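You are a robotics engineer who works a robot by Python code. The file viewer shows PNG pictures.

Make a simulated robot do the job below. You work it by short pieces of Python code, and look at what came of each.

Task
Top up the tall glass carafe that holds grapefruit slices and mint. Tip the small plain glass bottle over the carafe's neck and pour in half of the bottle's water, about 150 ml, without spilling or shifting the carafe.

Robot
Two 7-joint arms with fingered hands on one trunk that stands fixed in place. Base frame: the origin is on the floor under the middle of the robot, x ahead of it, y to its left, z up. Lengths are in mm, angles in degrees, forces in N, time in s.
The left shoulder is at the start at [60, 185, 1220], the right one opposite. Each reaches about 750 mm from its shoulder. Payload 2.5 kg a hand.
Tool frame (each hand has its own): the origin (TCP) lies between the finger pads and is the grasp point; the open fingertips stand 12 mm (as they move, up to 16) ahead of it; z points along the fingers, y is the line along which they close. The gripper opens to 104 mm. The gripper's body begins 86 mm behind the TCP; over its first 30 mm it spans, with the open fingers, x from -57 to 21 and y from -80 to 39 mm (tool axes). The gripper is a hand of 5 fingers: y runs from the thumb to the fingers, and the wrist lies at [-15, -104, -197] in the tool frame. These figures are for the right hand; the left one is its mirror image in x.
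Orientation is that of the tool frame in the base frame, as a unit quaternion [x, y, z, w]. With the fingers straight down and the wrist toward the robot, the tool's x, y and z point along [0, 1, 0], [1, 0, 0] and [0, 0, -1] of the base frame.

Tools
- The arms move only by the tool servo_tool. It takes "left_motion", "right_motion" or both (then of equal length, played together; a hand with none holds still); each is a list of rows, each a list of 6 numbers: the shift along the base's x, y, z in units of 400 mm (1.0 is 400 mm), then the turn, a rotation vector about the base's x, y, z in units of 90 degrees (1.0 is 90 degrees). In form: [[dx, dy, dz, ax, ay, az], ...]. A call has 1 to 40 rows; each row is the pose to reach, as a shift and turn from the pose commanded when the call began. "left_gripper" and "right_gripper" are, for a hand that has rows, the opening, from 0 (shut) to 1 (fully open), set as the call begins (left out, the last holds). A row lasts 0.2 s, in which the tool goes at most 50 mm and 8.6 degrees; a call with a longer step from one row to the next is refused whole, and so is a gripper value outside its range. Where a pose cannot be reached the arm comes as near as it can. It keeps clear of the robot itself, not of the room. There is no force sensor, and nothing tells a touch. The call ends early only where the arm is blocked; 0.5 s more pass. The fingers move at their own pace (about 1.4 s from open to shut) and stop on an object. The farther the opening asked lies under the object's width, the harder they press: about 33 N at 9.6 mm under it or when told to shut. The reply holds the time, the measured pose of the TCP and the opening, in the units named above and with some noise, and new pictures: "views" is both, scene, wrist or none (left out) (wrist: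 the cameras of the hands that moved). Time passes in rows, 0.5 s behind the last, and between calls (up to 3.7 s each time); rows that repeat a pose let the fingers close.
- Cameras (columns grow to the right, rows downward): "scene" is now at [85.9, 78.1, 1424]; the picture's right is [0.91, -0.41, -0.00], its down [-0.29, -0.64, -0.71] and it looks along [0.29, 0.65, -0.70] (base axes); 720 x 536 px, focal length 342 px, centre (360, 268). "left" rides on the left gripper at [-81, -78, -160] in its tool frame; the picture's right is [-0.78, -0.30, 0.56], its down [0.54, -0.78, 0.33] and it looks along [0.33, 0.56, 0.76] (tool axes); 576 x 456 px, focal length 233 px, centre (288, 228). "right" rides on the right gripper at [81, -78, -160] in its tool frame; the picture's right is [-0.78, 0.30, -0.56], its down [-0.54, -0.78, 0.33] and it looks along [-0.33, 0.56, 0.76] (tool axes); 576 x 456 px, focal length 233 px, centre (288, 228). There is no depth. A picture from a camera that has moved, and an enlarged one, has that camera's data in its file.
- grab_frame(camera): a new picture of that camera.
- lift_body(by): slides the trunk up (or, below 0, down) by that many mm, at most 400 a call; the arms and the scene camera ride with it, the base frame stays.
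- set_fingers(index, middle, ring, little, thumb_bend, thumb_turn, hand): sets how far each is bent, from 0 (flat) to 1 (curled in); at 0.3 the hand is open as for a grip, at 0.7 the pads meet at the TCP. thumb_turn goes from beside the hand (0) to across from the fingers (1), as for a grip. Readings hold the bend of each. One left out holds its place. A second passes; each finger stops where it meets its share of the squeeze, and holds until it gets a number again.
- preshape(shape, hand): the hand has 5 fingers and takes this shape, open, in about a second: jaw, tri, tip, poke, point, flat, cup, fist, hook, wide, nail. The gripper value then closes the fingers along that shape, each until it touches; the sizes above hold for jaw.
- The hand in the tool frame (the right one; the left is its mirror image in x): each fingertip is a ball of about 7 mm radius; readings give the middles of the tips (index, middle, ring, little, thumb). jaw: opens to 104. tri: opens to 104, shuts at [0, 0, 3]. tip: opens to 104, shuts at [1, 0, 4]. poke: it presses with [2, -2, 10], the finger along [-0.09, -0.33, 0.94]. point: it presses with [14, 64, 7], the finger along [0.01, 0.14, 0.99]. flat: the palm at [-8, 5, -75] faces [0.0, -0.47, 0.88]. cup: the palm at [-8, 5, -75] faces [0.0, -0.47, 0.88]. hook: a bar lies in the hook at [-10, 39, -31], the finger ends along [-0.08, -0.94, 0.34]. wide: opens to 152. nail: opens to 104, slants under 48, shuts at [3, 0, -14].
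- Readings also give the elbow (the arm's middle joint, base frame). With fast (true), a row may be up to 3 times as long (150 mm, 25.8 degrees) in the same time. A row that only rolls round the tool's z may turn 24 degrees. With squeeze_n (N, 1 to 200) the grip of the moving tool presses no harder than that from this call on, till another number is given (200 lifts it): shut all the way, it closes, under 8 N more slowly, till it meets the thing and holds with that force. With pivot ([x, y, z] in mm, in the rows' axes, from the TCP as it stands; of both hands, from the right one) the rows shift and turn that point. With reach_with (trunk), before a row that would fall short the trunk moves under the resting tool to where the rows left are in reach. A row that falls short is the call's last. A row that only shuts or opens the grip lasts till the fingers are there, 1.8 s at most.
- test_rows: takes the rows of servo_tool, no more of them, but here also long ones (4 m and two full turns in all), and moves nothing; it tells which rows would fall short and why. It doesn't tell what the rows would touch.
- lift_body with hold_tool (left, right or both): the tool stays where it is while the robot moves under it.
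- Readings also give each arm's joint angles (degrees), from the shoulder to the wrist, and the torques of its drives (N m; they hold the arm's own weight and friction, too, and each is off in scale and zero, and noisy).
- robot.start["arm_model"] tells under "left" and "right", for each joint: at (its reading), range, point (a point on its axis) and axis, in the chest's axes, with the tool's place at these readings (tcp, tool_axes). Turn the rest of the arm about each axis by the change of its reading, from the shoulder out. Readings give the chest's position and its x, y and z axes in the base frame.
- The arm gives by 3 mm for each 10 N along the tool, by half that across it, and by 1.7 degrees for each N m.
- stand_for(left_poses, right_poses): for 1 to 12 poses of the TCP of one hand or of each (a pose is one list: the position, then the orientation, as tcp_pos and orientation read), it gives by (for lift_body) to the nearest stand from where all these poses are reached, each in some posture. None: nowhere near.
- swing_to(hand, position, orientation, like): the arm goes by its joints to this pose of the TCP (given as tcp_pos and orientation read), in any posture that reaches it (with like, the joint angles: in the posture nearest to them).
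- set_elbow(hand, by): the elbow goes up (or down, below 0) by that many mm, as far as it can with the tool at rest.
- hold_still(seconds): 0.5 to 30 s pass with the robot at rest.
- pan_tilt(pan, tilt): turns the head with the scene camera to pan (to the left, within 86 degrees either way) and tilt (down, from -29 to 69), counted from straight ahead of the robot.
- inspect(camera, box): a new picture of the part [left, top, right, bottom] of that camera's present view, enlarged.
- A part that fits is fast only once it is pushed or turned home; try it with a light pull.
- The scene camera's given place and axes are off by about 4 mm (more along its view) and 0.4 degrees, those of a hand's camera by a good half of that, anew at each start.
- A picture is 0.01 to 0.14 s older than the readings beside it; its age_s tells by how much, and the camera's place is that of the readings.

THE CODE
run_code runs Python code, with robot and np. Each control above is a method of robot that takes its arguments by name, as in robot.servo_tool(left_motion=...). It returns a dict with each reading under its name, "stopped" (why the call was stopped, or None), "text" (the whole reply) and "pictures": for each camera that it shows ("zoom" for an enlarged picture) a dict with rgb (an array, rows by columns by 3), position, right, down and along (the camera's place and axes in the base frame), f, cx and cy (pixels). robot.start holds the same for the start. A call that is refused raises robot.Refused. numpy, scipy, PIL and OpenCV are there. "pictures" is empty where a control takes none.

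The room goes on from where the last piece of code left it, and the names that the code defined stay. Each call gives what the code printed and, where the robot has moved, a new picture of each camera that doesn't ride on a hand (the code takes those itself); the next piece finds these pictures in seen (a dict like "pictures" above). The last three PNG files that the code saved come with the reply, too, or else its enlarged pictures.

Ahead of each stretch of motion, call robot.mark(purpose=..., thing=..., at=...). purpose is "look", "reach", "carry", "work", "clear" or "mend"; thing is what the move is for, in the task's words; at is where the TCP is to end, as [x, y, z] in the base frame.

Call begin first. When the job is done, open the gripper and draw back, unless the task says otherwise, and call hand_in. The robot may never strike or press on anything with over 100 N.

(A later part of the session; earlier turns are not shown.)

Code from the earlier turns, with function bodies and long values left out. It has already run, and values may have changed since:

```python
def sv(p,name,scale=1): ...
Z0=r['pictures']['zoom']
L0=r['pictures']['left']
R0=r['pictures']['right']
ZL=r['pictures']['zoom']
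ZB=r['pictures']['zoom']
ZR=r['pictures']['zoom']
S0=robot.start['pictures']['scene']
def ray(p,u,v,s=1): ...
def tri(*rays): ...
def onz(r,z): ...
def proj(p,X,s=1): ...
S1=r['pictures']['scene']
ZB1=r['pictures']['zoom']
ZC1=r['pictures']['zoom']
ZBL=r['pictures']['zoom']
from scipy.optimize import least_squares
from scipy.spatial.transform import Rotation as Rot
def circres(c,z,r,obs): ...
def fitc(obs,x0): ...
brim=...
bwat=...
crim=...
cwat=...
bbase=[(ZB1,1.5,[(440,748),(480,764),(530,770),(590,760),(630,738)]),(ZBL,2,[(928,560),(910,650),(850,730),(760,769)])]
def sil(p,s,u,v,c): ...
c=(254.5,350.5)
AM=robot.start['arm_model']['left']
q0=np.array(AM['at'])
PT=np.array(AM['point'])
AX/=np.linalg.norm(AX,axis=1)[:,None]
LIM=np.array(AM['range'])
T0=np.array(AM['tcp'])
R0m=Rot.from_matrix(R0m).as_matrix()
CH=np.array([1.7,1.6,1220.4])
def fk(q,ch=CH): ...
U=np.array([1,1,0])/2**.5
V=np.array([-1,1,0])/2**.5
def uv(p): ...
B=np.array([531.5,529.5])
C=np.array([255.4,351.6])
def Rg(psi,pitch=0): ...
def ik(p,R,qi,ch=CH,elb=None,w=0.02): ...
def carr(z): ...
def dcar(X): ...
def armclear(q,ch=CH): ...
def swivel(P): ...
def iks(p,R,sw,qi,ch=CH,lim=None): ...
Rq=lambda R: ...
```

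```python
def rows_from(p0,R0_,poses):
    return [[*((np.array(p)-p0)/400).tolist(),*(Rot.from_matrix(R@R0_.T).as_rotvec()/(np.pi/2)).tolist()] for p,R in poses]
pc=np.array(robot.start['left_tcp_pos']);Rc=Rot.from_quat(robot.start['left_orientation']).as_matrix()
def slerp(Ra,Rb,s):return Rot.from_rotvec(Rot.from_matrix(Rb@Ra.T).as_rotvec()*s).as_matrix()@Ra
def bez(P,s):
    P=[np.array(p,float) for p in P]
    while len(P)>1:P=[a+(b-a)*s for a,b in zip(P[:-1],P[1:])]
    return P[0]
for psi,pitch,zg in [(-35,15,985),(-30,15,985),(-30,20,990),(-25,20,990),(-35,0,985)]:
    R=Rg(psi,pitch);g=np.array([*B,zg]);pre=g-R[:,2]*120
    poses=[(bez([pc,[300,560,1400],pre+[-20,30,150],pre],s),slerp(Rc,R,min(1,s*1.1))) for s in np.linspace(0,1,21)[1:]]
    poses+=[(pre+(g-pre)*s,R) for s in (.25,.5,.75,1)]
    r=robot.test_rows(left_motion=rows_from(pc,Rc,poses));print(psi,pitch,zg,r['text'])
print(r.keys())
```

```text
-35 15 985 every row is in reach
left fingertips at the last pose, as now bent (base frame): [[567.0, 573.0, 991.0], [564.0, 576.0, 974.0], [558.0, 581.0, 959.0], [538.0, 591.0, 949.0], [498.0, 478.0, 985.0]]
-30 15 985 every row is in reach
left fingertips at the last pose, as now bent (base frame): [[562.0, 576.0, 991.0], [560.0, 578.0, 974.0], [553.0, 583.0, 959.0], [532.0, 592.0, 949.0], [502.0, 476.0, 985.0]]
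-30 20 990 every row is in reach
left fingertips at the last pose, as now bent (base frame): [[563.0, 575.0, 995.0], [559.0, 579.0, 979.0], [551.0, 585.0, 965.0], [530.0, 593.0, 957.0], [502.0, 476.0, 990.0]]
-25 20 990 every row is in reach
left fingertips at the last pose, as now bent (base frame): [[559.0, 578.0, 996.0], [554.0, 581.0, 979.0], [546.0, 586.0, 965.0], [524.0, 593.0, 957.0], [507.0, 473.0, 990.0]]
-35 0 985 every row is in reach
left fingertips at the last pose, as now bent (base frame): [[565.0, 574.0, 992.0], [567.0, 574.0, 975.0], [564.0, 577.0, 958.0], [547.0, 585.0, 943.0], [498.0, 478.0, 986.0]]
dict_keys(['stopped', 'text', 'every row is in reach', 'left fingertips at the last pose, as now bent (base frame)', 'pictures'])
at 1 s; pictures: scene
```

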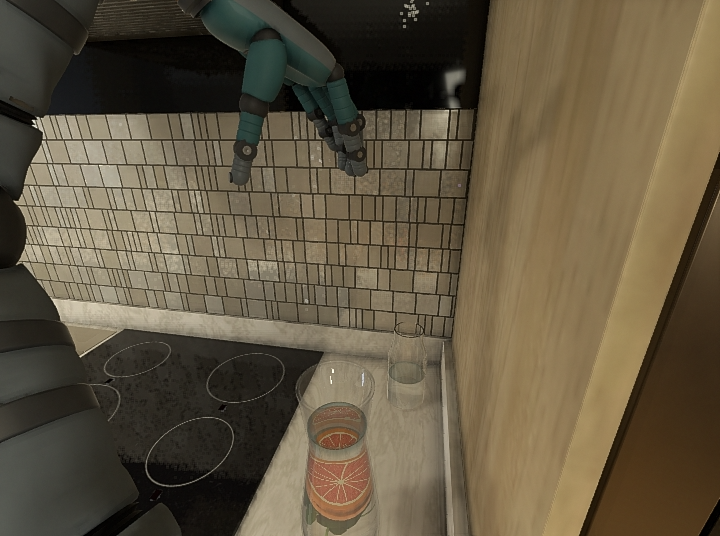

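```python
ZRIM=1073.5;RL=29.5
def pour_pose(psi,pitch,zg,phi,th,lip,deep=12):
    # grasp: bottle axis passes 'deep' mm behind TCP (horizontal)
    R=Rg(psi,pitch);zh=np.array([np.cos(np.radians(psi)),np.sin(np.radians(psi)),0])
    d=np.array([np.cos(np.radians(phi)),np.sin(np.radians(phi)),0])
    lip0=-zh*deep+np.array([0,0,ZRIM-zg])+d*RL
    Rt=Rot.from_rotvec(np.cross([0,0,1],d)*np.radians(th)).as_matrix()
    return np.array(lip)-Rt@lip0,Rt@R
for dz in (0,-100):
 ch=CH+[0,0,dz]
 for psi in (-35,-20,0):
  for rel in (-90,-70):
    phi=psi+rel;d=np.array([np.cos(np.radians(phi)),np.sin(np.radians(phi)),0])
    for sw in (40,70):
      q=np.array([13,62,-14,51,120,-26,0.]);out=[]
      for th in (0,30,55,85):
        lip=np.array([*C,1212])-d*(12+(85-th)*0.7)
        p,R=pour_pose(psi,15,985,phi,th,lip)
        q,e=iks(p,R,sw,q,ch)
        if th in(0,85):out.append(f'{q.round(0)} e{e:.0f} c{armclear(q,ch):.0f}')
      print(dz,psi,rel,sw,*out,uv(fk(q,ch)[2][5]))
```

```text
0 -35 -90 40 [-33.  26.  73. 125.  89. -56.  50.] e0 c57 [-28.  33.  66. 108. 159. -47. -77.] e0 c69 [ 454.  258. 1133.]
0 -35 -90 70 [-61.  34.  72. 125. 105. -29.  45.] e0 c57 [ -55.   43.   64.  108.  199.  -46. -111.] e0 c69 [ 454.  258. 1133.]
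0 -35 -70 40 [-35.  24.  79. 122.  96. -60.  44.] e0 c90 [-38.  29.  85. 124. 123. -41. -45.] e0 c86 [ 380.  279. 1201.]
0 -35 -70 70 [-63.  29.  76. 122. 117. -35.  33.] e0 c90 [-66.  31.  85. 124. 169. -26. -84.] e1 c86 [ 380.  279. 1201.]
0 -20 -90 40 [-35.  17.  75. 136.  72. -52.  65.] e0 c57 [-32.  24.  71. 119. 155. -35. -80.] e0 c69 [ 404.  258. 1133.]
0 -20 -90 70 [-63.  25.  72. 136.  69. -25.  80.] e0 c57 [ -59.   33.   67.  119.  208.  -36. -127.] e0 c69 [ 404.  258. 1133.]
0 -20 -70 40 [-37.  13.  83. 134.  82. -55.  57.] e0 c90 [-40.  19.  89. 137. 102. -33. -28.] e0 c86 [ 327.  259. 1201.]
0 -20 -70 70 [-65.  18.  77. 134.  90. -27.  60.] e0 c90 [-66.  20.  86. 137. 151. -10. -71.] e3 c86 [ 328.  259. 1201.]
0 0 -90 40 [-37.   8.  75. 144. 229.  49. -98.] e22 c66 [-35.  11.  73. 134. 149. -18. -85.] e0 c69 [ 341.  238. 1133.]
0 0 -90 70 [-64.  17.  69. 144. 207.  30. -62.] e22 c66 [-62.  20.  67. 134.  55.  26.  15.] e0 c69 [ 341.  238. 1133.]
0 0 -70 40 [ -37.    0.   84.  144.  245.   50. -111.] e25 c103 [ -40.   10.   92.  144.  259.   28. -192.] e35 c102 [ 289.  250. 1195.]
0 0 -70 70 [-64.   6.  74. 144. 231.  25. -86.] e25 c103 [ -66.   11.   87.  144.  206.    4. -131.] e35 c102 [ 289.  250. 1194.]
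-100 -35 -90 40 [-38.  42.  87. 126.  91. -62.  69.] e0 c57 [-31.  46.  76. 112. 155. -36. -60.] e0 c69 [ 454.  258. 1133.]
-100 -35 -90 70 [-66.  42.  94. 126. 104. -40.  66.] e6 c57 [ -66.   50.   85.  112.  206.  -36. -103.] e1 c69 [ 454.  258. 1133.]
-100 -35 -70 40 [-42.  39.  94. 123.  99. -64.  62.] e0 c90 [-47.  45. 102. 121. 117. -39. -22.] e0 c86 [ 380.  279. 1201.]
-100 -35 -70 70 [-66.  37.  97. 123. 113. -44.  55.] e8 c90 [-66.  42. 105. 121. 139. -27. -40.] e13 c85 [ 381.  278. 1198.]
-100 -20 -90 40 [-41.  36.  92. 137.  76. -63.  86.] e0 c57 [-36.  38.  83. 123. 141. -23. -52.] e0 c69 [ 404.  258. 1133.]
-100 -20 -90 70 [-66.  34.  97. 137.  79. -41.  92.] e7 c57 [-66.  40.  88. 123.  35.  22.  62.] e3 c69 [ 404.  257. 1132.]
-100 -20 -70 40 [-45.  31. 100. 136.  85. -62.  79.] e0 c90 [-51.  38. 108. 134.  91. -36.   3.] e0 c86 [ 327.  259. 1201.]
-100 -20 -70 70 [-66.  27. 100. 136.  92. -42.  79.] e9 c90 [-66.  33. 110. 134.  98. -21.   0.] e15 c85 [ 328.  259. 1198.]
-100 0 -90 40 [-44.  34.  98. 144.  61. -70. 102.] e27 c66 [-40.  29.  89. 138.  78. -13.   3.] e0 c69 [ 341.  238. 1133.]
-100 0 -90 70 [-66.  31. 102. 144.  59. -52. 114.] e28 c66 [-66.  29.  91. 138. -78. -12. 167.] e5 c69 [ 341.  237. 1132.]
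-100 0 -70 40 [-48.  26. 108. 144.  73. -67.  95.] e30 c103 [-56.  34. 119. 144.  65. -45.  30.] e20 c96 [ 278.  232. 1213.]
-100 0 -70 70 [-66.  20. 107. 144.  74. -49. 101.] e32 c103 [-66.  28. 119. 144.  60. -33.  38.] e28 c95 [ 281.  234. 1207.]
at 1 s; pictures: none, as the robot has not moved
```

```python
PSI,PITCH,ZG=-33,12,983
RG=Rg(PSI,PITCH);ZH=np.array([np.cos(np.radians(PSI)),np.sin(np.radians(PSI)),0]);YH=RG[:,1]
G=np.array([*B,ZG])+ZH*13
PRE=G-ZH*115+[0,0,30]
def sm(s):return s*s*(3-2*s)
ctrl=[pc,[290,530,1400],PRE+[-35,25,130],PRE]
path=[(bez(ctrl,s),slerp(Rc,RG,min(1,s*1.15))) for s in np.linspace(0,1,21)[1:]]
for sw in (70,40,15):
    q=q0.copy();print('sw',sw)
    for i,(p,R) in enumerate(path+[(G,RG)]):
        s=69+(sw-69)*min(1,(i+1)/8)
        q,e=iks(p,R,s,q);P=fk(q)[2]
        if i%2==1 or i==20:print(i+1,uv(p),q.round(0),round(e),'elb',uv(P[3]),'wr',uv(P[5]),round(armclear(q)))
```

```text
sw 70
2 [ 485.  112. 1412.] [  24.  130.   17.   62.  129. -103.   -1.] 0 elb [ 279.  270. 1391.] wr [ 422.  220. 1597.] 163
4 [ 525.  126. 1386.] [ 28. 124.   7.  62. 129. -96.   0.] 0 elb [ 290.  285. 1365.] wr [ 459.  256. 1556.] 161
6 [ 564.  136. 1350.] [ 37. 118.  -5.  63. 129. -88.   3.] 0 elb [ 300.  299. 1333.] wr [ 492.  284. 1501.] 157
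8 [ 601.  140. 1307.] [ 51. 112. -22.  66. 128. -78.   6.] 0 elb [ 308.  311. 1295.] wr [ 520.  303. 1438.] 153
10 [ 635.  140. 1259.] [ 73. 108. -47.  68. 128. -69.   9.] 0 elb [ 314.  317. 1254.] wr [ 543.  313. 1367.] 148
12 [ 665.  137. 1207.] [101. 107. -79.  69. 128. -59.  10.] 0 elb [ 318.  317. 1213.] wr [ 561.  316. 1293.] 143
14 [ 690.  130. 1155.] [ 126.  109. -108.   68.  130.  -50.    9.] 0 elb [ 320.  310. 1174.] wr [ 572.  310. 1217.] 139
16 [ 710.  121. 1103.] [ 144.  113. -130.   66.  136.  -41.    6.] 0 elb [ 322.  299. 1138.] wr [ 577.  297. 1144.] 136
18 [ 723.  111. 1055.] [ 157.  117. -146.   62.  144.  -36.   -2.] 0 elb [ 326.  282. 1111.] wr [ 580.  281. 1082.] 130
20 [ 729.   98. 1013.] [ 168.  125. -147.   59.  131.  -39.   -1.] 16 elb [ 323.  259. 1074.] wr [ 577.  269. 1044.] 115
21 [753. -14. 983.] [ 170.  138. -147.   79.   98.  -29.   24.] 76 elb [ 296.  234. 1029.] wr [ 547.  187. 1035.] 51
sw 40
2 [ 485.  112. 1412.] [  21.  126.   25.   62.  123. -106.    1.] 0 elb [ 292.  269. 1382.] wr [ 422.  220. 1597.] 160
4 [ 525.  126. 1386.] [  25.  117.   24.   62.  117. -102.    5.] 0 elb [ 314.  282. 1346.] wr [ 459.  256. 1556.] 151
6 [ 564.  136. 1350.] [ 33. 106.  18.  63. 110. -98.   9.] 0 elb [ 334.  291. 1301.] wr [ 492.  284. 1501.] 139
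8 [ 601.  140. 1307.] [ 72.  97. -17.  66. 103. -93.  13.] 0 elb [ 349.  292. 1248.] wr [ 520.  303. 1438.] 125
10 [ 635.  140. 1259.] [137. 100. -84.  68. 101. -85.  16.] 0 elb [ 349.  293. 1202.] wr [ 543.  313. 1367.] 121
12 [ 665.  137. 1207.] [ 158.  108. -108.   69.  100.  -75.   17.] 0 elb [ 345.  287. 1158.] wr [ 561.  316. 1293.] 120
14 [ 690.  130. 1155.] [ 166.  116. -119.   68.  101.  -66.   18.] 0 elb [ 339.  276. 1119.] wr [ 572.  310. 1217.] 121
16 [ 710.  121. 1103.] [ 170.  123. -127.   66.  104.  -56.   17.] 0 elb [ 331.  262. 1086.] wr [ 577.  297. 1144.] 121
18 [ 723.  111. 1055.] [ 170.  127. -136.   63.  113.  -46.   12.] 6 elb [ 322.  255. 1069.] wr [ 576.  280. 1083.] 117
20 [ 729.   98. 1013.] [ 170.  128. -144.   60.  123.  -40.    2.] 16 elb [ 320.  251. 1063.] wr [ 575.  267. 1043.] 108
21 [753. -14. 983.] [ 170.  138. -147.   80.   97.  -28.   24.] 72 elb [ 294.  233. 1027.] wr [ 545.  184. 1033.] 48
sw 15
2 [ 485.  112. 1412.] [  19.  123.   32.   62.  119. -109.    3.] 0 elb [ 303.  268. 1376.] wr [ 422.  220. 1597.] 156
4 [ 525.  126. 1386.] [  16.  112.   42.   62.  107. -108.    7.] 0 elb [ 334.  274. 1333.] wr [ 459.  256. 1556.] 140
6 [ 564.  136. 1350.] [   5.   99.   62.   63.   95. -108.   11.] 0 elb [ 362.  272. 1281.] wr [ 492.  284. 1501.] 117
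8 [ 601.  140. 1307.] [  59.   84.   17.   66.   82. -107.   14.] 0 elb [ 384.  257. 1226.] wr [ 520.  303. 1438.] 90
10 [ 635.  140. 1259.] [ 21.  76.  53.  68.  81. -99.  16.] 0 elb [ 382.  254. 1178.] wr [ 543.  313. 1367.] 86
12 [ 665.  137. 1207.] [ 13.  66.  60.  69.  80. -90.  17.] 0 elb [ 374.  246. 1132.] wr [ 561.  316. 1293.] 88
14 [ 690.  130. 1155.] [ 10.  57.  60.  68.  80. -80.  18.] 0 elb [ 363.  232. 1093.] wr [ 572.  310. 1217.] 89
16 [ 710.  121. 1103.] [  8.  49.  59.  66.  82. -70.  18.] 0 elb [ 349.  216. 1061.] wr [ 577.  297. 1144.] 79
18 [ 723.  111. 1055.] [  9.  44.  57.  62.  86. -62.  14.] 0 elb [ 341.  201. 1041.] wr [ 580.  281. 1082.] 65
20 [ 729.   98. 1013.] [ 11.  42.  53.  54.  90. -59.   5.] 0 elb [ 343.  191. 1037.] wr [ 586.  268. 1039.] 52
21 [753. -14. 983.] [ 21.  36.  36.  51.  89. -43.   3.] 0 elb [ 355.  141. 1028.] wr [ 610.  156. 1009.] -14
at 1 s; pictures: none, as the robot has not moved
```

```python
qg,e=iks(G,RG,70,np.array([13,62,-14,51,150,-26,-10.]));print('grasp',qg.round(1),e,armclear(qg))
for sw in (55,65,75):
    qp,e=iks(PRE,RG,sw,qg);print(sw,qp.round(1),round(e,1),round(armclear(qp)))
qp,e=iks(PRE,RG,65,qg)
hand=np.array([[x,y,z] for x in(-24,58) for y in(-68,74) for z in(-86,11)]+[[-81,-78,-160]])
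for s in np.linspace(0,1,11):
    q=q0+(qp-q0)*s;t,R,P=fk(q);H=hand@R.T+t
    dl=np.linalg.norm(np.cross(t-pc,(PRE-pc)/np.linalg.norm(PRE-pc)))
    print(round(s,1),uv(t),'off line',round(dl),'elb',uv(P[3]),'wr',uv(P[5]),'arm',round(armclear(q)),'hand-car',round(dcar(H).min()),'Umax',uv(H)[:,0].max(),'Vmin',uv(H)[:,1].min())
# back wall / hood
print('tile top corner',tri(ray(S1,474,109),ray(L0,190,155,1.5)))
print('strip top at wall',tri(ray(ZB1,895,182,1.5),ray(ZR,172,88,1.5)))
```

```text
grasp [ 13.5  57.5  -9.4  51.4 160.2 -23.6 -21.4] 3.01180250599726e-12 46.3477381025731
55 [ -6.7  54.9  30.5  53.9 130.6 -41.4  -3.6] 0.0 107
65 [-10.4  58.8  24.6  53.9 143.5 -38.2  -8.9] 0.0 116
75 [-13.7  62.9  18.5  53.9 157.7 -36.  -15.6] 0.0 119
0.0 [ 439.   91. 1429.] off line 3 elb [ 267.  258. 1410.] wr [ 375.  175. 1626.] arm 166 hand-car 228 Umax 532.0 Vmin 21.0
0.1 [ 480.   71. 1410.] off line 29 elb [ 297.  262. 1387.] wr [ 430.  189. 1594.] arm 159 hand-car 202 Umax 576.0 Vmin -1.0
0.2 [ 518.   54. 1389.] off line 55 elb [ 323.  264. 1361.] wr [ 481.  202. 1552.] arm 148 hand-car 172 Umax 619.0 Vmin -18.0
0.3 [ 556.   41. 1364.] off line 77 elb [ 345.  266. 1331.] wr [ 526.  213. 1503.] arm 135 hand-car 148 Umax 661.0 Vmin -29.0
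0.4 [ 592.   32. 1335.] off line 94 elb [ 361.  267. 1298.] wr [ 564.  224. 1447.] arm 122 hand-car 136 Umax 700.0 Vmin -33.0
0.5 [ 627.   29. 1301.] off line 103 elb [ 372.  267. 1262.] wr [ 594.  233. 1385.] arm 109 hand-car 128 Umax 736.0 Vmin -29.0
0.6 [ 660.   31. 1260.] off line 105 elb [ 376.  266. 1226.] wr [ 614.  242. 1319.] arm 100 hand-car 130 Umax 767.0 Vmin -18.0
0.7 [ 689.   39. 1210.] off line 97 elb [ 375.  265. 1189.] wr [ 623.  249. 1249.] arm 97 hand-car 145 Umax 790.0 Vmin 1.0
0.8 [ 712.   54. 1152.] off line 78 elb [ 367.  264. 1154.] wr [ 622.  257. 1178.] arm 100 hand-car 170 Umax 801.0 Vmin 28.0
0.9 [ 727.   74. 1086.] off line 46 elb [ 354.  262. 1119.] wr [ 610.  263. 1108.] arm 108 hand-car 187 Umax 807.0 Vmin 54.0
1.0 [ 729.   98. 1013.] off line 0 elb [ 335.  259. 1087.] wr [ 586.  268. 1039.] arm 116 hand-car 180 Umax 805.0 Vmin 69.0
tile top corner (array([ 694.7,  559.8, 1495.7]), [0.8, 0.8])
strip top at wall (array([715.8, 565.8, 964. ]), [0.3, 0.3])
at 1 s; pictures: none, as the robot has not moved
```

```python
for dz in (0,-80,-140,-200):
  ch=CH+[0,0,dz]
  for psi,pitch in [(-33,12),(-38,15),(-38,20),(-44,12),(-44,18),(-50,15)]:
    zh=np.array([np.cos(np.radians(psi)),np.sin(np.radians(psi)),0]);g=np.array([*B,ZG])+zh*13
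    q=qg.copy();out=[]
    for sw in (30,45,60,75):
        q,e=iks(g,Rg(psi,pitch),sw,q,ch);out.append(f'c{armclear(q,ch):.0f} q5={q[4]:.0f} q6={q[5]:.0f}|')
    print(dz,psi,pitch,'q4',q[3].round(),'e',round(e),*out)
r=robot.inspect(camera='right',box=[200,0,520,300]);ZR2=r['pictures']['zoom'];sv(ZR2,'zr2.png',1.5)
print({a:b for a,b in ZR2.items() if a!='rgb'})
```

```text
0 -33 12 q4 51.0 e 0 c6 q5=104 q6=-37| c25 q5=121 q6=-31| c39 q5=143 q6=-26| c50 q5=170 q6=-23|
0 -38 15 q4 45.0 e 0 c9 q5=104 q6=-44| c26 q5=120 q6=-38| c40 q5=139 q6=-34| c51 q5=161 q6=-31|
0 -38 20 q4 49.0 e 0 c11 q5=94 q6=-44| c30 q5=109 q6=-38| c45 q5=127 q6=-32| c57 q5=149 q6=-28|
0 -44 12 q4 21.0 e 0 c-1 q5=116 q6=-56| c5 q5=132 q6=-53| c10 q5=149 q6=-52| c14 q5=165 q6=-50|
0 -44 18 q4 33.0 e 0 c7 q5=105 q6=-52| c19 q5=121 q6=-48| c29 q5=138 q6=-45| c37 q5=156 q6=-43|
0 -50 15 q4 9.0 e 10 c-11 q5=3 q6=-69| c-11 q5=2 q6=-69| c-11 q5=2 q6=-69| c-11 q5=2 q6=-69|
-80 -33 12 q4 66.0 e 0 c13 q5=86 q6=-40| c33 q5=99 q6=-31| c49 q5=116 q6=-23| c60 q5=143 q6=-17|
-80 -38 15 q4 60.0 e 0 c15 q5=89 q6=-46| c37 q5=103 q6=-38| c55 q5=120 q6=-31| c67 q5=143 q6=-25|
-80 -38 20 q4 62.0 e 0 c15 q5=82 q6=-48| c38 q5=95 q6=-40| c57 q5=110 q6=-33| c69 q5=129 q6=-26|
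-80 -44 12 q4 48.0 e 0 c13 q5=102 q6=-53| c32 q5=118 q6=-47| c47 q5=135 q6=-42| c59 q5=155 q6=-38|
-80 -44 18 q4 51.0 e 0 c15 q5=94 q6=-54| c35 q5=108 q6=-47| c52 q5=125 q6=-41| c64 q5=144 q6=-36|
-80 -50 15 q4 34.0 e 0 c7 q5=105 q6=-61| c20 q5=120 q6=-57| c30 q5=136 q6=-53| c36 q5=153 q6=-51|
-140 -33 12 q4 72.0 e 0 c19 q5=78 q6=-44| c40 q5=89 q6=-35| c54 q5=102 q6=-26| c64 q5=123 q6=-17|
-140 -38 15 q4 66.0 e 0 c21 q5=83 q6=-50| c43 q5=96 q6=-41| c60 q5=111 q6=-33| c71 q5=131 q6=-26|
-140 -38 20 q4 67.0 e 0 c20 q5=78 q6=-53| c42 q5=89 q6=-44| c61 q5=102 q6=-36| c72 q5=120 q6=-28|
-140 -44 12 q4 55.0 e 0 c19 q5=96 q6=-54| c39 q5=111 q6=-47| c55 q5=127 q6=-41| c67 q5=147 q6=-36|
-140 -44 18 q4 57.0 e 0 c19 q5=89 q6=-56| c39 q5=102 q6=-49| c57 q5=118 q6=-42| c69 q5=137 q6=-37|
-140 -50 15 q4 43.0 e 0 c11 q5=100 q6=-62| c27 q5=115 q6=-57| c39 q5=131 q6=-52| c48 q5=148 q6=-48|
-200 -33 12 q4 74.0 e 0 c24 q5=74 q6=-49| c46 q5=84 q6=-40| c58 q5=95 q6=-30| c65 q5=112 q6=-21|
-200 -38 15 q4 68.0 e 0 c25 q5=80 q6=-54| c48 q5=92 q6=-45| c63 q5=106 q6=-37| c72 q5=123 q6=-29|
-200 -38 20 q4 68.0 e 0 c23 q5=75 q6=-57| c46 q5=87 q6=-49| c62 q5=100 q6=-41| c72 q5=115 q6=-32|
-200 -44 12 q4 58.0 e 0 c23 q5=92 q6=-57| c43 q5=106 q6=-49| c56 q5=122 q6=-43| c65 q5=141 q6=-37|
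-200 -44 18 q4 58.0 e 0 c21 q5=86 q6=-60| c41 q5=100 q6=-52| c54 q5=115 q6=-45| c65 q5=132 q6=-39|
-200 -50 15 q4 46.0 e 0 c11 q5=97 q6=-64| c27 q5=112 q6=-58| c38 q5=128 q6=-53| c47 q5=145 q6=-49|
{'position': array([ 187.9,   96.7, 1571.1]), 'right': array([ 0.2969, -0.7757,  0.557 ]), 'down': array([-0.7786, -0.5342, -0.3291]), 'along': array([ 0.5529, -0.336 , -0.7625]), 'f': 354.1, 'cx': 178.6, 'cy': 346.6, 'age_s': 0.024}
at 1 s; pictures: zr2.png
```

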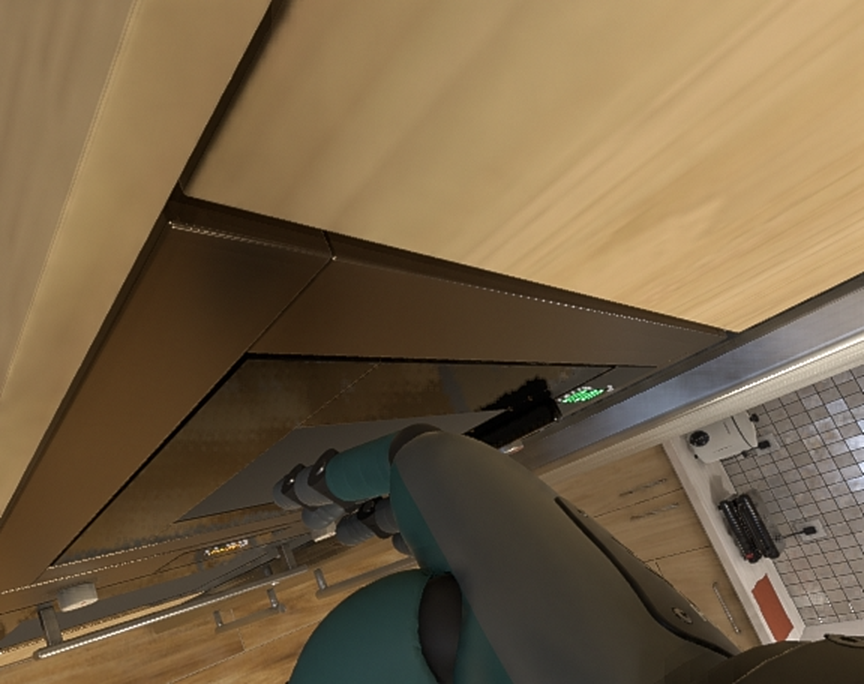

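```python
def onplane(r,n,c):
    o,d=r;return o+d*(c-o@n)/(d@n)
# side panel front edge (vertical line): intersect horizontal bearings
def bearing(rs):
    A=[];b=[]
    for o,d in rs:
        n=np.array([-d[1],d[0]]);n/=np.linalg.norm(n);A.append(n);b.append(n@o[:2])
    x=np.linalg.lstsq(np.array(A),np.array(b),rcond=None)[0];return uv(np.array([*x,0]))
print('panel left edge',bearing([ray(S1,720,10),ray(S1,565,530),ray(S0,720,230),ray(S0,470,492),ray(L0,864,170,1.5),ray(L0,760,360,1.5),ray(R0,343,0,1.5),ray(R0,200,430,1.5)]))
print('panel right edge',bearing([ray(S1,720,160),ray(S1,585,530),ray(S0,720,268),ray(S0,500,485),ray(R0,432,0,1.5),ray(R0,215,420,1.5)]))
for Uc in (270,285,300):
    print(Uc,uv(onplane(ray(ZR2,170,224,1.5),U,Uc)),uv(onplane(ray(ZR2,334,258,1.5),U,Uc)))
print('seam',tri(ray(S0,548,443),ray(R0,226,412,1.5)),uv(tri(ray(S0,548,443),ray(R0,226,412,1.5))[0]))
print('window corner',uv(tri(ray(S0,650,440),ray(R0,288,374,1.5))[0]))
Rr=Rot.from_quat(robot.start['right_orientation']).as_matrix()
print(uv(np.array(robot.start['right_fingertips'])@Rr.T+robot.start['right_tcp_pos']))
```

```text
panel left edge [ 288. -111.    0.]
panel right edge [207. -70.   0.]
270 [ 270. -119. 1507.] [ 270. -162. 1507.]
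285 [ 285. -131. 1493.] [ 285. -183. 1493.]
300 [ 300. -143. 1479.] [ 300. -205. 1479.]
seam (array([ 276.1,  105.1, 1111.8]), [2.6, 2.6]) [ 270. -121. 1112.]
window corner [ 294. -193. 1128.]
[[ 243. -213. 1408.]
 [ 232. -225. 1408.]
 [ 219. -237. 1412.]
 [ 208. -246. 1430.]
 [ 156. -133. 1409.]]
at 1 s; pictures: none, as the robot has not moved
```

```python
DZ=-130;CH2=CH+[0,0,DZ]
PSI,PITCH,ZG=-38,13,983
RG=Rg(PSI,PITCH);ZH=np.array([np.cos(np.radians(PSI)),np.sin(np.radians(PSI)),0]);YH=RG[:,1]
G=np.array([*B,ZG])+ZH*13
PRE=G-ZH*110+[0,0,15]
qg,e=iks(G,RG,75,qg,CH2);print('grasp',qg.round(1),round(e,1),armclear(qg,CH2))
for sw in (65,75,82):
    qp,e=iks(PRE,RG,sw,qg,CH2);print(sw,qp.round(1),round(e,1),round(armclear(qp,CH2)))
qp,e=iks(PRE,RG,75,qg,CH2)
for s in np.linspace(0,1,11):
    q=q0+(qp-q0)*s;t,R,P=fk(q);H=hand@R.T+t
    print(round(s,1),uv(t),'elb',uv(P[3]),'wr',uv(P[5]),'arm',round(armclear(q)),'hand-car',round(dcar(H).min()),'Umax',uv(H)[:,0].max(),'Vmin',uv(H)[:,1].min(),'zmin',H[:,2].min().round())
q=qp.copy()
for s in np.linspace(0,1,5):
    q,e=iks(PRE+(G-PRE)*s,RG,75,q,CH2);print(q.round(0),round(armclear(q,CH2)))
for rel in (-90,-80,-70):
  phi=PSI+rel;d=np.array([np.cos(np.radians(phi)),np.sin(np.radians(phi)),0])
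  for sw in (30,45,60):
      q=qg.copy();out=[]
      for th in (0,30,55,85):
        lip=np.array([*C,1212])-d*(12+(85-th)*1.2)
        p,R=pour_pose(PSI,PITCH,ZG,phi,th,lip)
        q,e=iks(p,R,sw,q,CH2)
        if th in(0,85):out.append(f'{q.round(0)} e{e:.0f} c{armclear(q,CH2):.0f}')
      print(rel,sw,*out,uv(fk(q,CH2)[2][5]))
```

```text
grasp [ 12.   73.5  -4.8  64.7 137.3 -25.3  14.9] 0.0 69.9558235190137
65 [-13.2  71.3  32.9  56.7 134.1 -44.8  10.4] 0.0 107
75 [-21.8  75.2  32.3  56.7 146.8 -41.7   4.9] 0.0 112
82 [-29.4  78.   33.4  56.7 156.4 -40.1   0.3] 0.0 115
0.0 [ 439.   91. 1429.] elb [ 267.  258. 1410.] wr [ 375.  175. 1626.] arm 166 hand-car 228 Umax 532.0 Vmin 21.0 zmin 1418.0
0.1 [ 474.   65. 1413.] elb [ 294.  257. 1394.] wr [ 424.  178. 1600.] arm 160 hand-car 205 Umax 571.0 Vmin -7.0 zmin 1390.0
0.2 [ 507.   42. 1396.] elb [ 319.  256. 1374.] wr [ 470.  182. 1567.] arm 151 hand-car 177 Umax 609.0 Vmin -30.0 zmin 1361.0
0.3 [ 540.   24. 1376.] elb [ 339.  256. 1352.] wr [ 512.  186. 1528.] arm 140 hand-car 153 Umax 646.0 Vmin -46.0 zmin 1331.0
0.4 [ 572.   11. 1355.] elb [ 356.  257. 1327.] wr [ 548.  193. 1483.] arm 128 hand-car 137 Umax 682.0 Vmin -56.0 zmin 1299.0
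0.5 [ 604.    5. 1330.] elb [ 368.  258. 1300.] wr [ 578.  201. 1434.] arm 117 hand-car 131 Umax 716.0 Vmin -56.0 zmin 1267.0
0.6 [ 636.    6. 1301.] elb [ 375.  260. 1271.] wr [ 601.  211. 1382.] arm 108 hand-car 136 Umax 747.0 Vmin -48.0 zmin 1233.0
0.7 [ 667.   14. 1266.] elb [ 378.  264. 1243.] wr [ 616.  224. 1326.] arm 101 hand-car 148 Umax 773.0 Vmin -30.0 zmin 1197.0
0.8 [ 696.   32. 1226.] elb [ 375.  268. 1214.] wr [ 623.  239. 1270.] arm 100 hand-car 159 Umax 792.0 Vmin -1.0 zmin 1158.0
0.9 [ 721.   59. 1180.] elb [ 368.  273. 1187.] wr [ 621.  257. 1213.] arm 104 hand-car 178 Umax 802.0 Vmin 38.0 zmin 1115.0
1.0 [ 738.   95. 1128.] elb [ 355.  279. 1161.] wr [ 611.  276. 1158.] arm 113 hand-car 199 Umax 814.0 Vmin 71.0 zmin 1069.0
[-22.  75.  32.  57. 147. -42.   5.] 112
[-15.  75.  25.  60. 145. -37.   7.] 107
[ -7.  75.  16.  62. 142. -33.  10.] 100
[  2.  74.   6.  64. 140. -29.  12.] 85
[ 12.  73.  -5.  65. 137. -25.  15.] 70
-90 30 [-21.  51.  80. 112.  89. -70.  65.] e0 c73 [-18.  51.  74. 106. 143. -42. -45.] e0 c74 [ 472.  258. 1132.]
-90 45 [-41.  53.  86. 112.  98. -57.  64.] e0 c73 [-36.  54.  79. 106. 165. -37. -63.] e0 c74 [ 472.  258. 1132.]
-90 60 [-61.  53.  94. 112. 108. -45.  61.] e0 c73 [-57.  55.  86. 106. 190. -36. -83.] e0 c74 [ 472.  258. 1132.]
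-80 30 [-26.  51.  85. 110.  94. -71.  62.] e0 c95 [-27.  53.  87. 110. 128. -44. -32.] e0 c81 [ 437.  278. 1165.]
-80 45 [-45.  51.  91. 110. 103. -59.  59.] e0 c95 [-47.  53.  94. 110. 147. -36. -46.] e0 c81 [ 437.  278. 1165.]
-80 60 [-64.  50.  96. 110. 114. -47.  54.] e0 c95 [-66.  51. 100. 110. 173. -32. -68.] e0 c81 [ 437.  278. 1165.]
-70 30 [-30.  49.  91. 108.  98. -73.  58.] e0 c115 [-37.  54. 101. 114. 114. -49. -18.] e0 c90 [ 399.  286. 1201.]
-70 45 [-48.  49.  95. 108. 108. -61.  55.] e0 c115 [-57.  51. 108. 114. 129. -38. -28.] e0 c90 [ 399.  286. 1201.]
-70 60 [-66.  47.  99. 108. 120. -49.  49.] e0 c115 [-66.  49. 110. 114. 140. -33. -36.] e7 c89 [ 399.  286. 1199.]
at 1 s; pictures: none, as the robot has not moved
```

```python
qp,e=iks(PRE,RG,72,qg,CH2)
tgt=PRE-[0,0,DZ]
robot.mark(purpose='reach',thing='small plain glass bottle',at=G.round().tolist())
r=robot.swing_to(hand='left',position=tgt.round(1).tolist(),orientation=Rq(RG),like=qp.round(1).tolist())
def st(r):
    q=np.array(r['left_joint angles']);ch=np.array(r['chest position'])
    print('t',r['time_s'],'stopped',r['stopped'],'tcp',r['left_tcp_pos'],r['left_orientation'],'open',r['left_opening'])
    print(' q',q,'tau',r['left_joint torques'],'elbow',uv(np.array(r['left_elbow'])),'sw',round(swivel(fk(q,ch)[2])),'clear',round(armclear(q,ch)),'chest',ch)
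st(r);print(qp.round(1),tgt)
r=robot.grab_frame(camera='left');L1=r['pictures']['left'];sv(L1,'l1.png',1.5)
```

```text
t 4.6 stopped None tcp [454.1, 589.9, 1128.6] [0.255, 0.741, -0.201, 0.587] open 103.6
 q [-18.8  71.9  36.4  59.3 136.  -43.   10.6] tau [4.11, 10.61, 3.9, 1.93, 0.63, 0.65, -0.03] elbow [ 351.  279. 1148.] sw 67 clear 114 chest [   2.5    2.8 1221. ]
[-19.   74.1  32.3  56.7 142.9 -42.5   6.7] [ 455.0629569   589.21916311 1128.        ]
at 5 s; pictures: scene, l1.png
```

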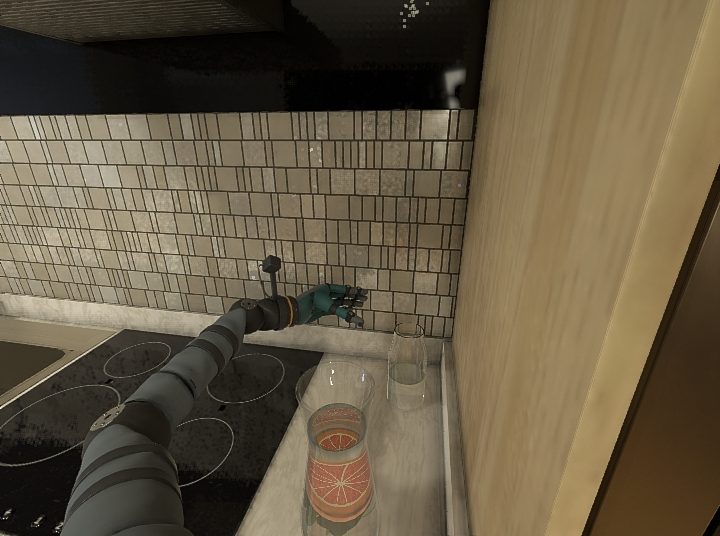

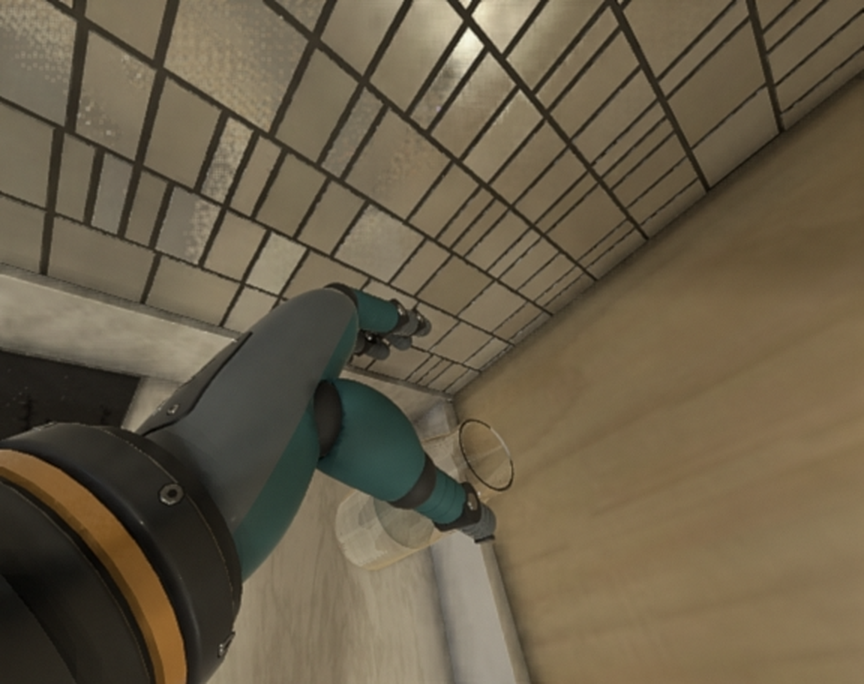

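```python
r=robot.inspect(camera='left',box=[210,260,365,390]);ZBL1=r['pictures']['zoom'];sv(ZBL1,'zbl1.png',2)
print({a:b for a,b in ZBL1.items() if a!='rgb'})
r=robot.lift_body(by=DZ);st(r);print(r['right_tcp_pos'])
r=robot.grab_frame(camera='left');L2=r['pictures']['left'];sv(L2,'l2.png',2)
print({a:b for a,b in L2.items() if a!='rgb'})
```

```text
{'position': array([ 297.8,  612.5, 1241.8]), 'right': array([ 0.3847, -0.6768,  0.6276]), 'down': array([-0.3185, -0.7355, -0.598 ]), 'along': array([ 0.8663,  0.0301, -0.4986]), 'f': 817.1, 'cx': 289.8, 'cy': -112.2, 'age_s': 0.021}
t 6.7 stopped None tcp [455.2, 589.1, 1000.2] [0.256, 0.741, -0.202, 0.587] open 103.6
 q [-20.5  72.7  36.5  59.2 138.1 -42.6   9.8] tau [4.39, 10.37, 3.9, 2.19, 0.65, 0.63, -0.09] elbow [ 351.  280. 1020.] sw 69 clear 112 chest [   2.9    3.9 1089.4]
[265.5, 15.1, 1282.2]
{'position': array([ 298.4,  612.1, 1112.9]), 'right': array([ 0.3842, -0.6754,  0.6295]), 'down': array([-0.3197, -0.7369, -0.5956]), 'along': array([ 0.8661,  0.0275, -0.4991]), 'f': 232.9, 'cx': 288.0, 'cy': 228.0, 'age_s': 0.042}
at 7 s; pictures: scene, zbl1.png, l2.png
```

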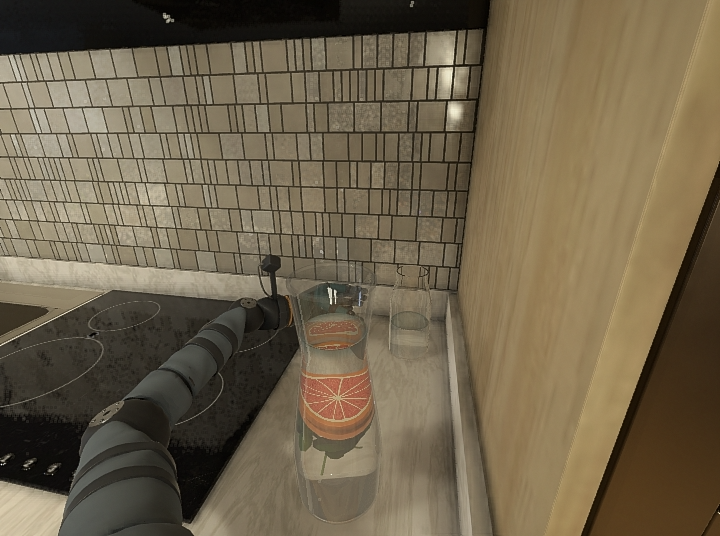

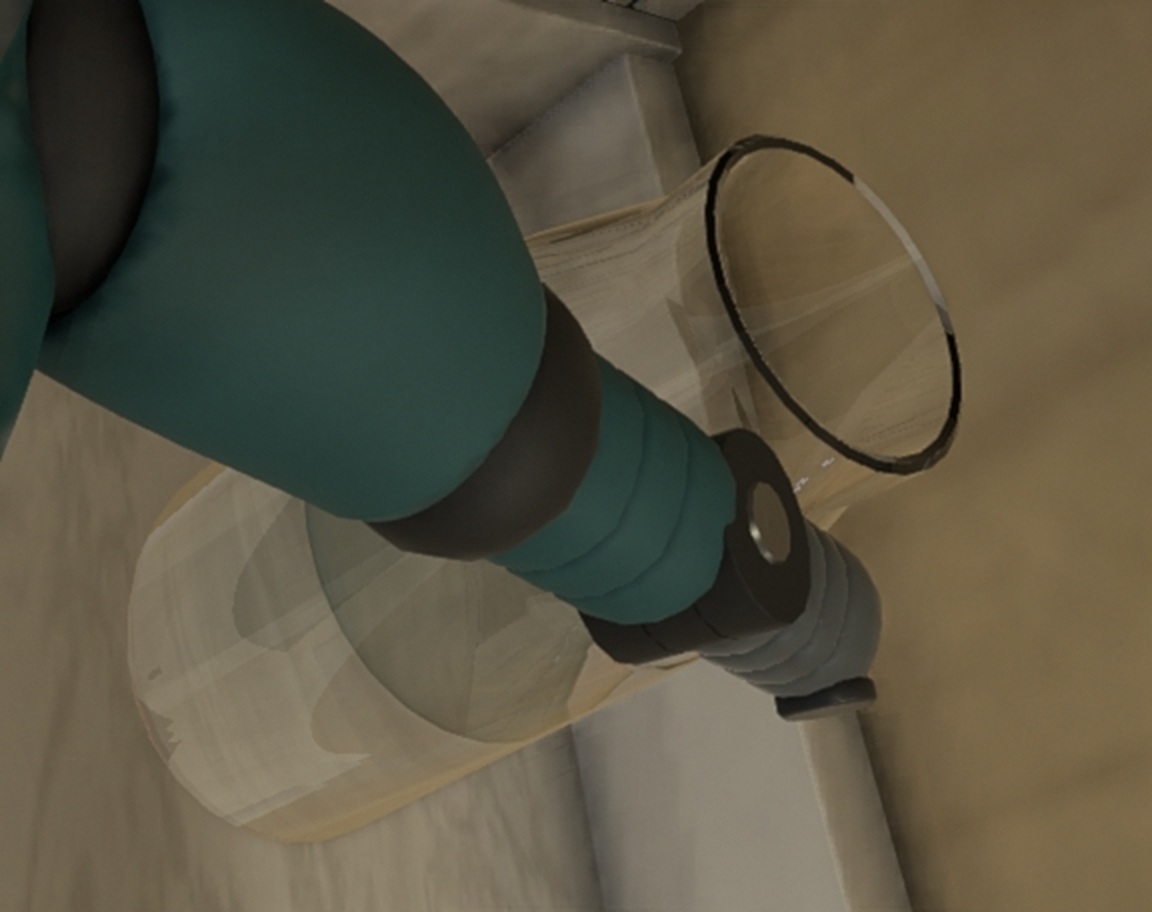

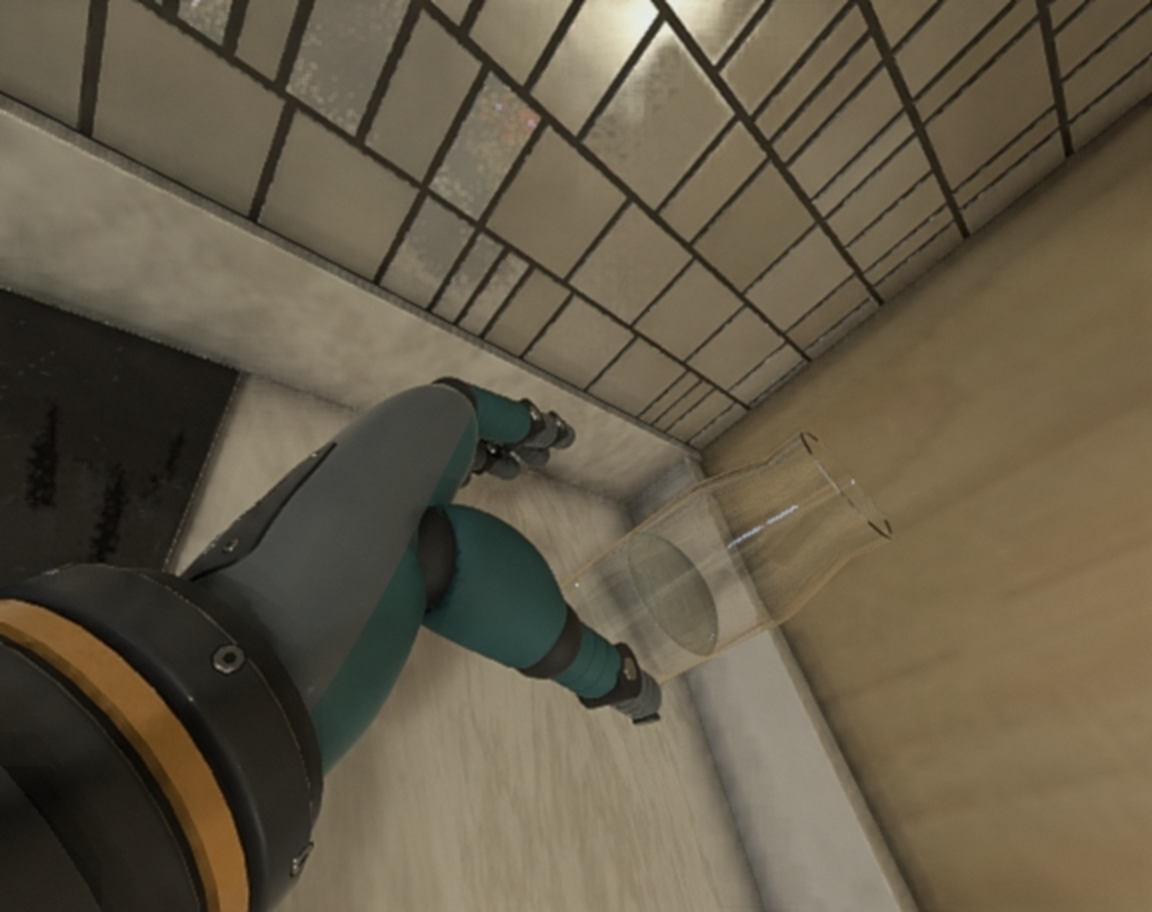

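```python
r=robot.inspect(camera='left',box=[275,205,455,350]);ZBL2=r['pictures']['zoom'];sv(ZBL2,'zbl2.png',2)
r=robot.inspect(camera='scene',box=[345,255,475,370]);ZB2=r['pictures']['zoom'];sv(ZB2,'zb2.png',1.5)
r=robot.inspect(camera='scene',box=[250,250,420,390]);ZC2=r['pictures']['zoom'];sv(ZC2,'zc2.png',1.5)
print({a:b for a,b in ZC2.items() if a!='rgb'})
r=robot.inspect(camera='scene',box=[250,400,420,536]);ZC2b=r['pictures']['zoom']
```

```text
{'position': array([ 105. ,   81.5, 1329. ]), 'right': array([ 0.8288, -0.5596,  0.    ]), 'down': array([-0.2109, -0.3123, -0.9263]), 'along': array([ 0.5183,  0.7677, -0.3769]), 'f': 1308.4, 'cx': 455.7, 'cy': 68.9, 'age_s': 0.043}
at 7 s; pictures: zbl2.png, zb2.png, zc2.png
```

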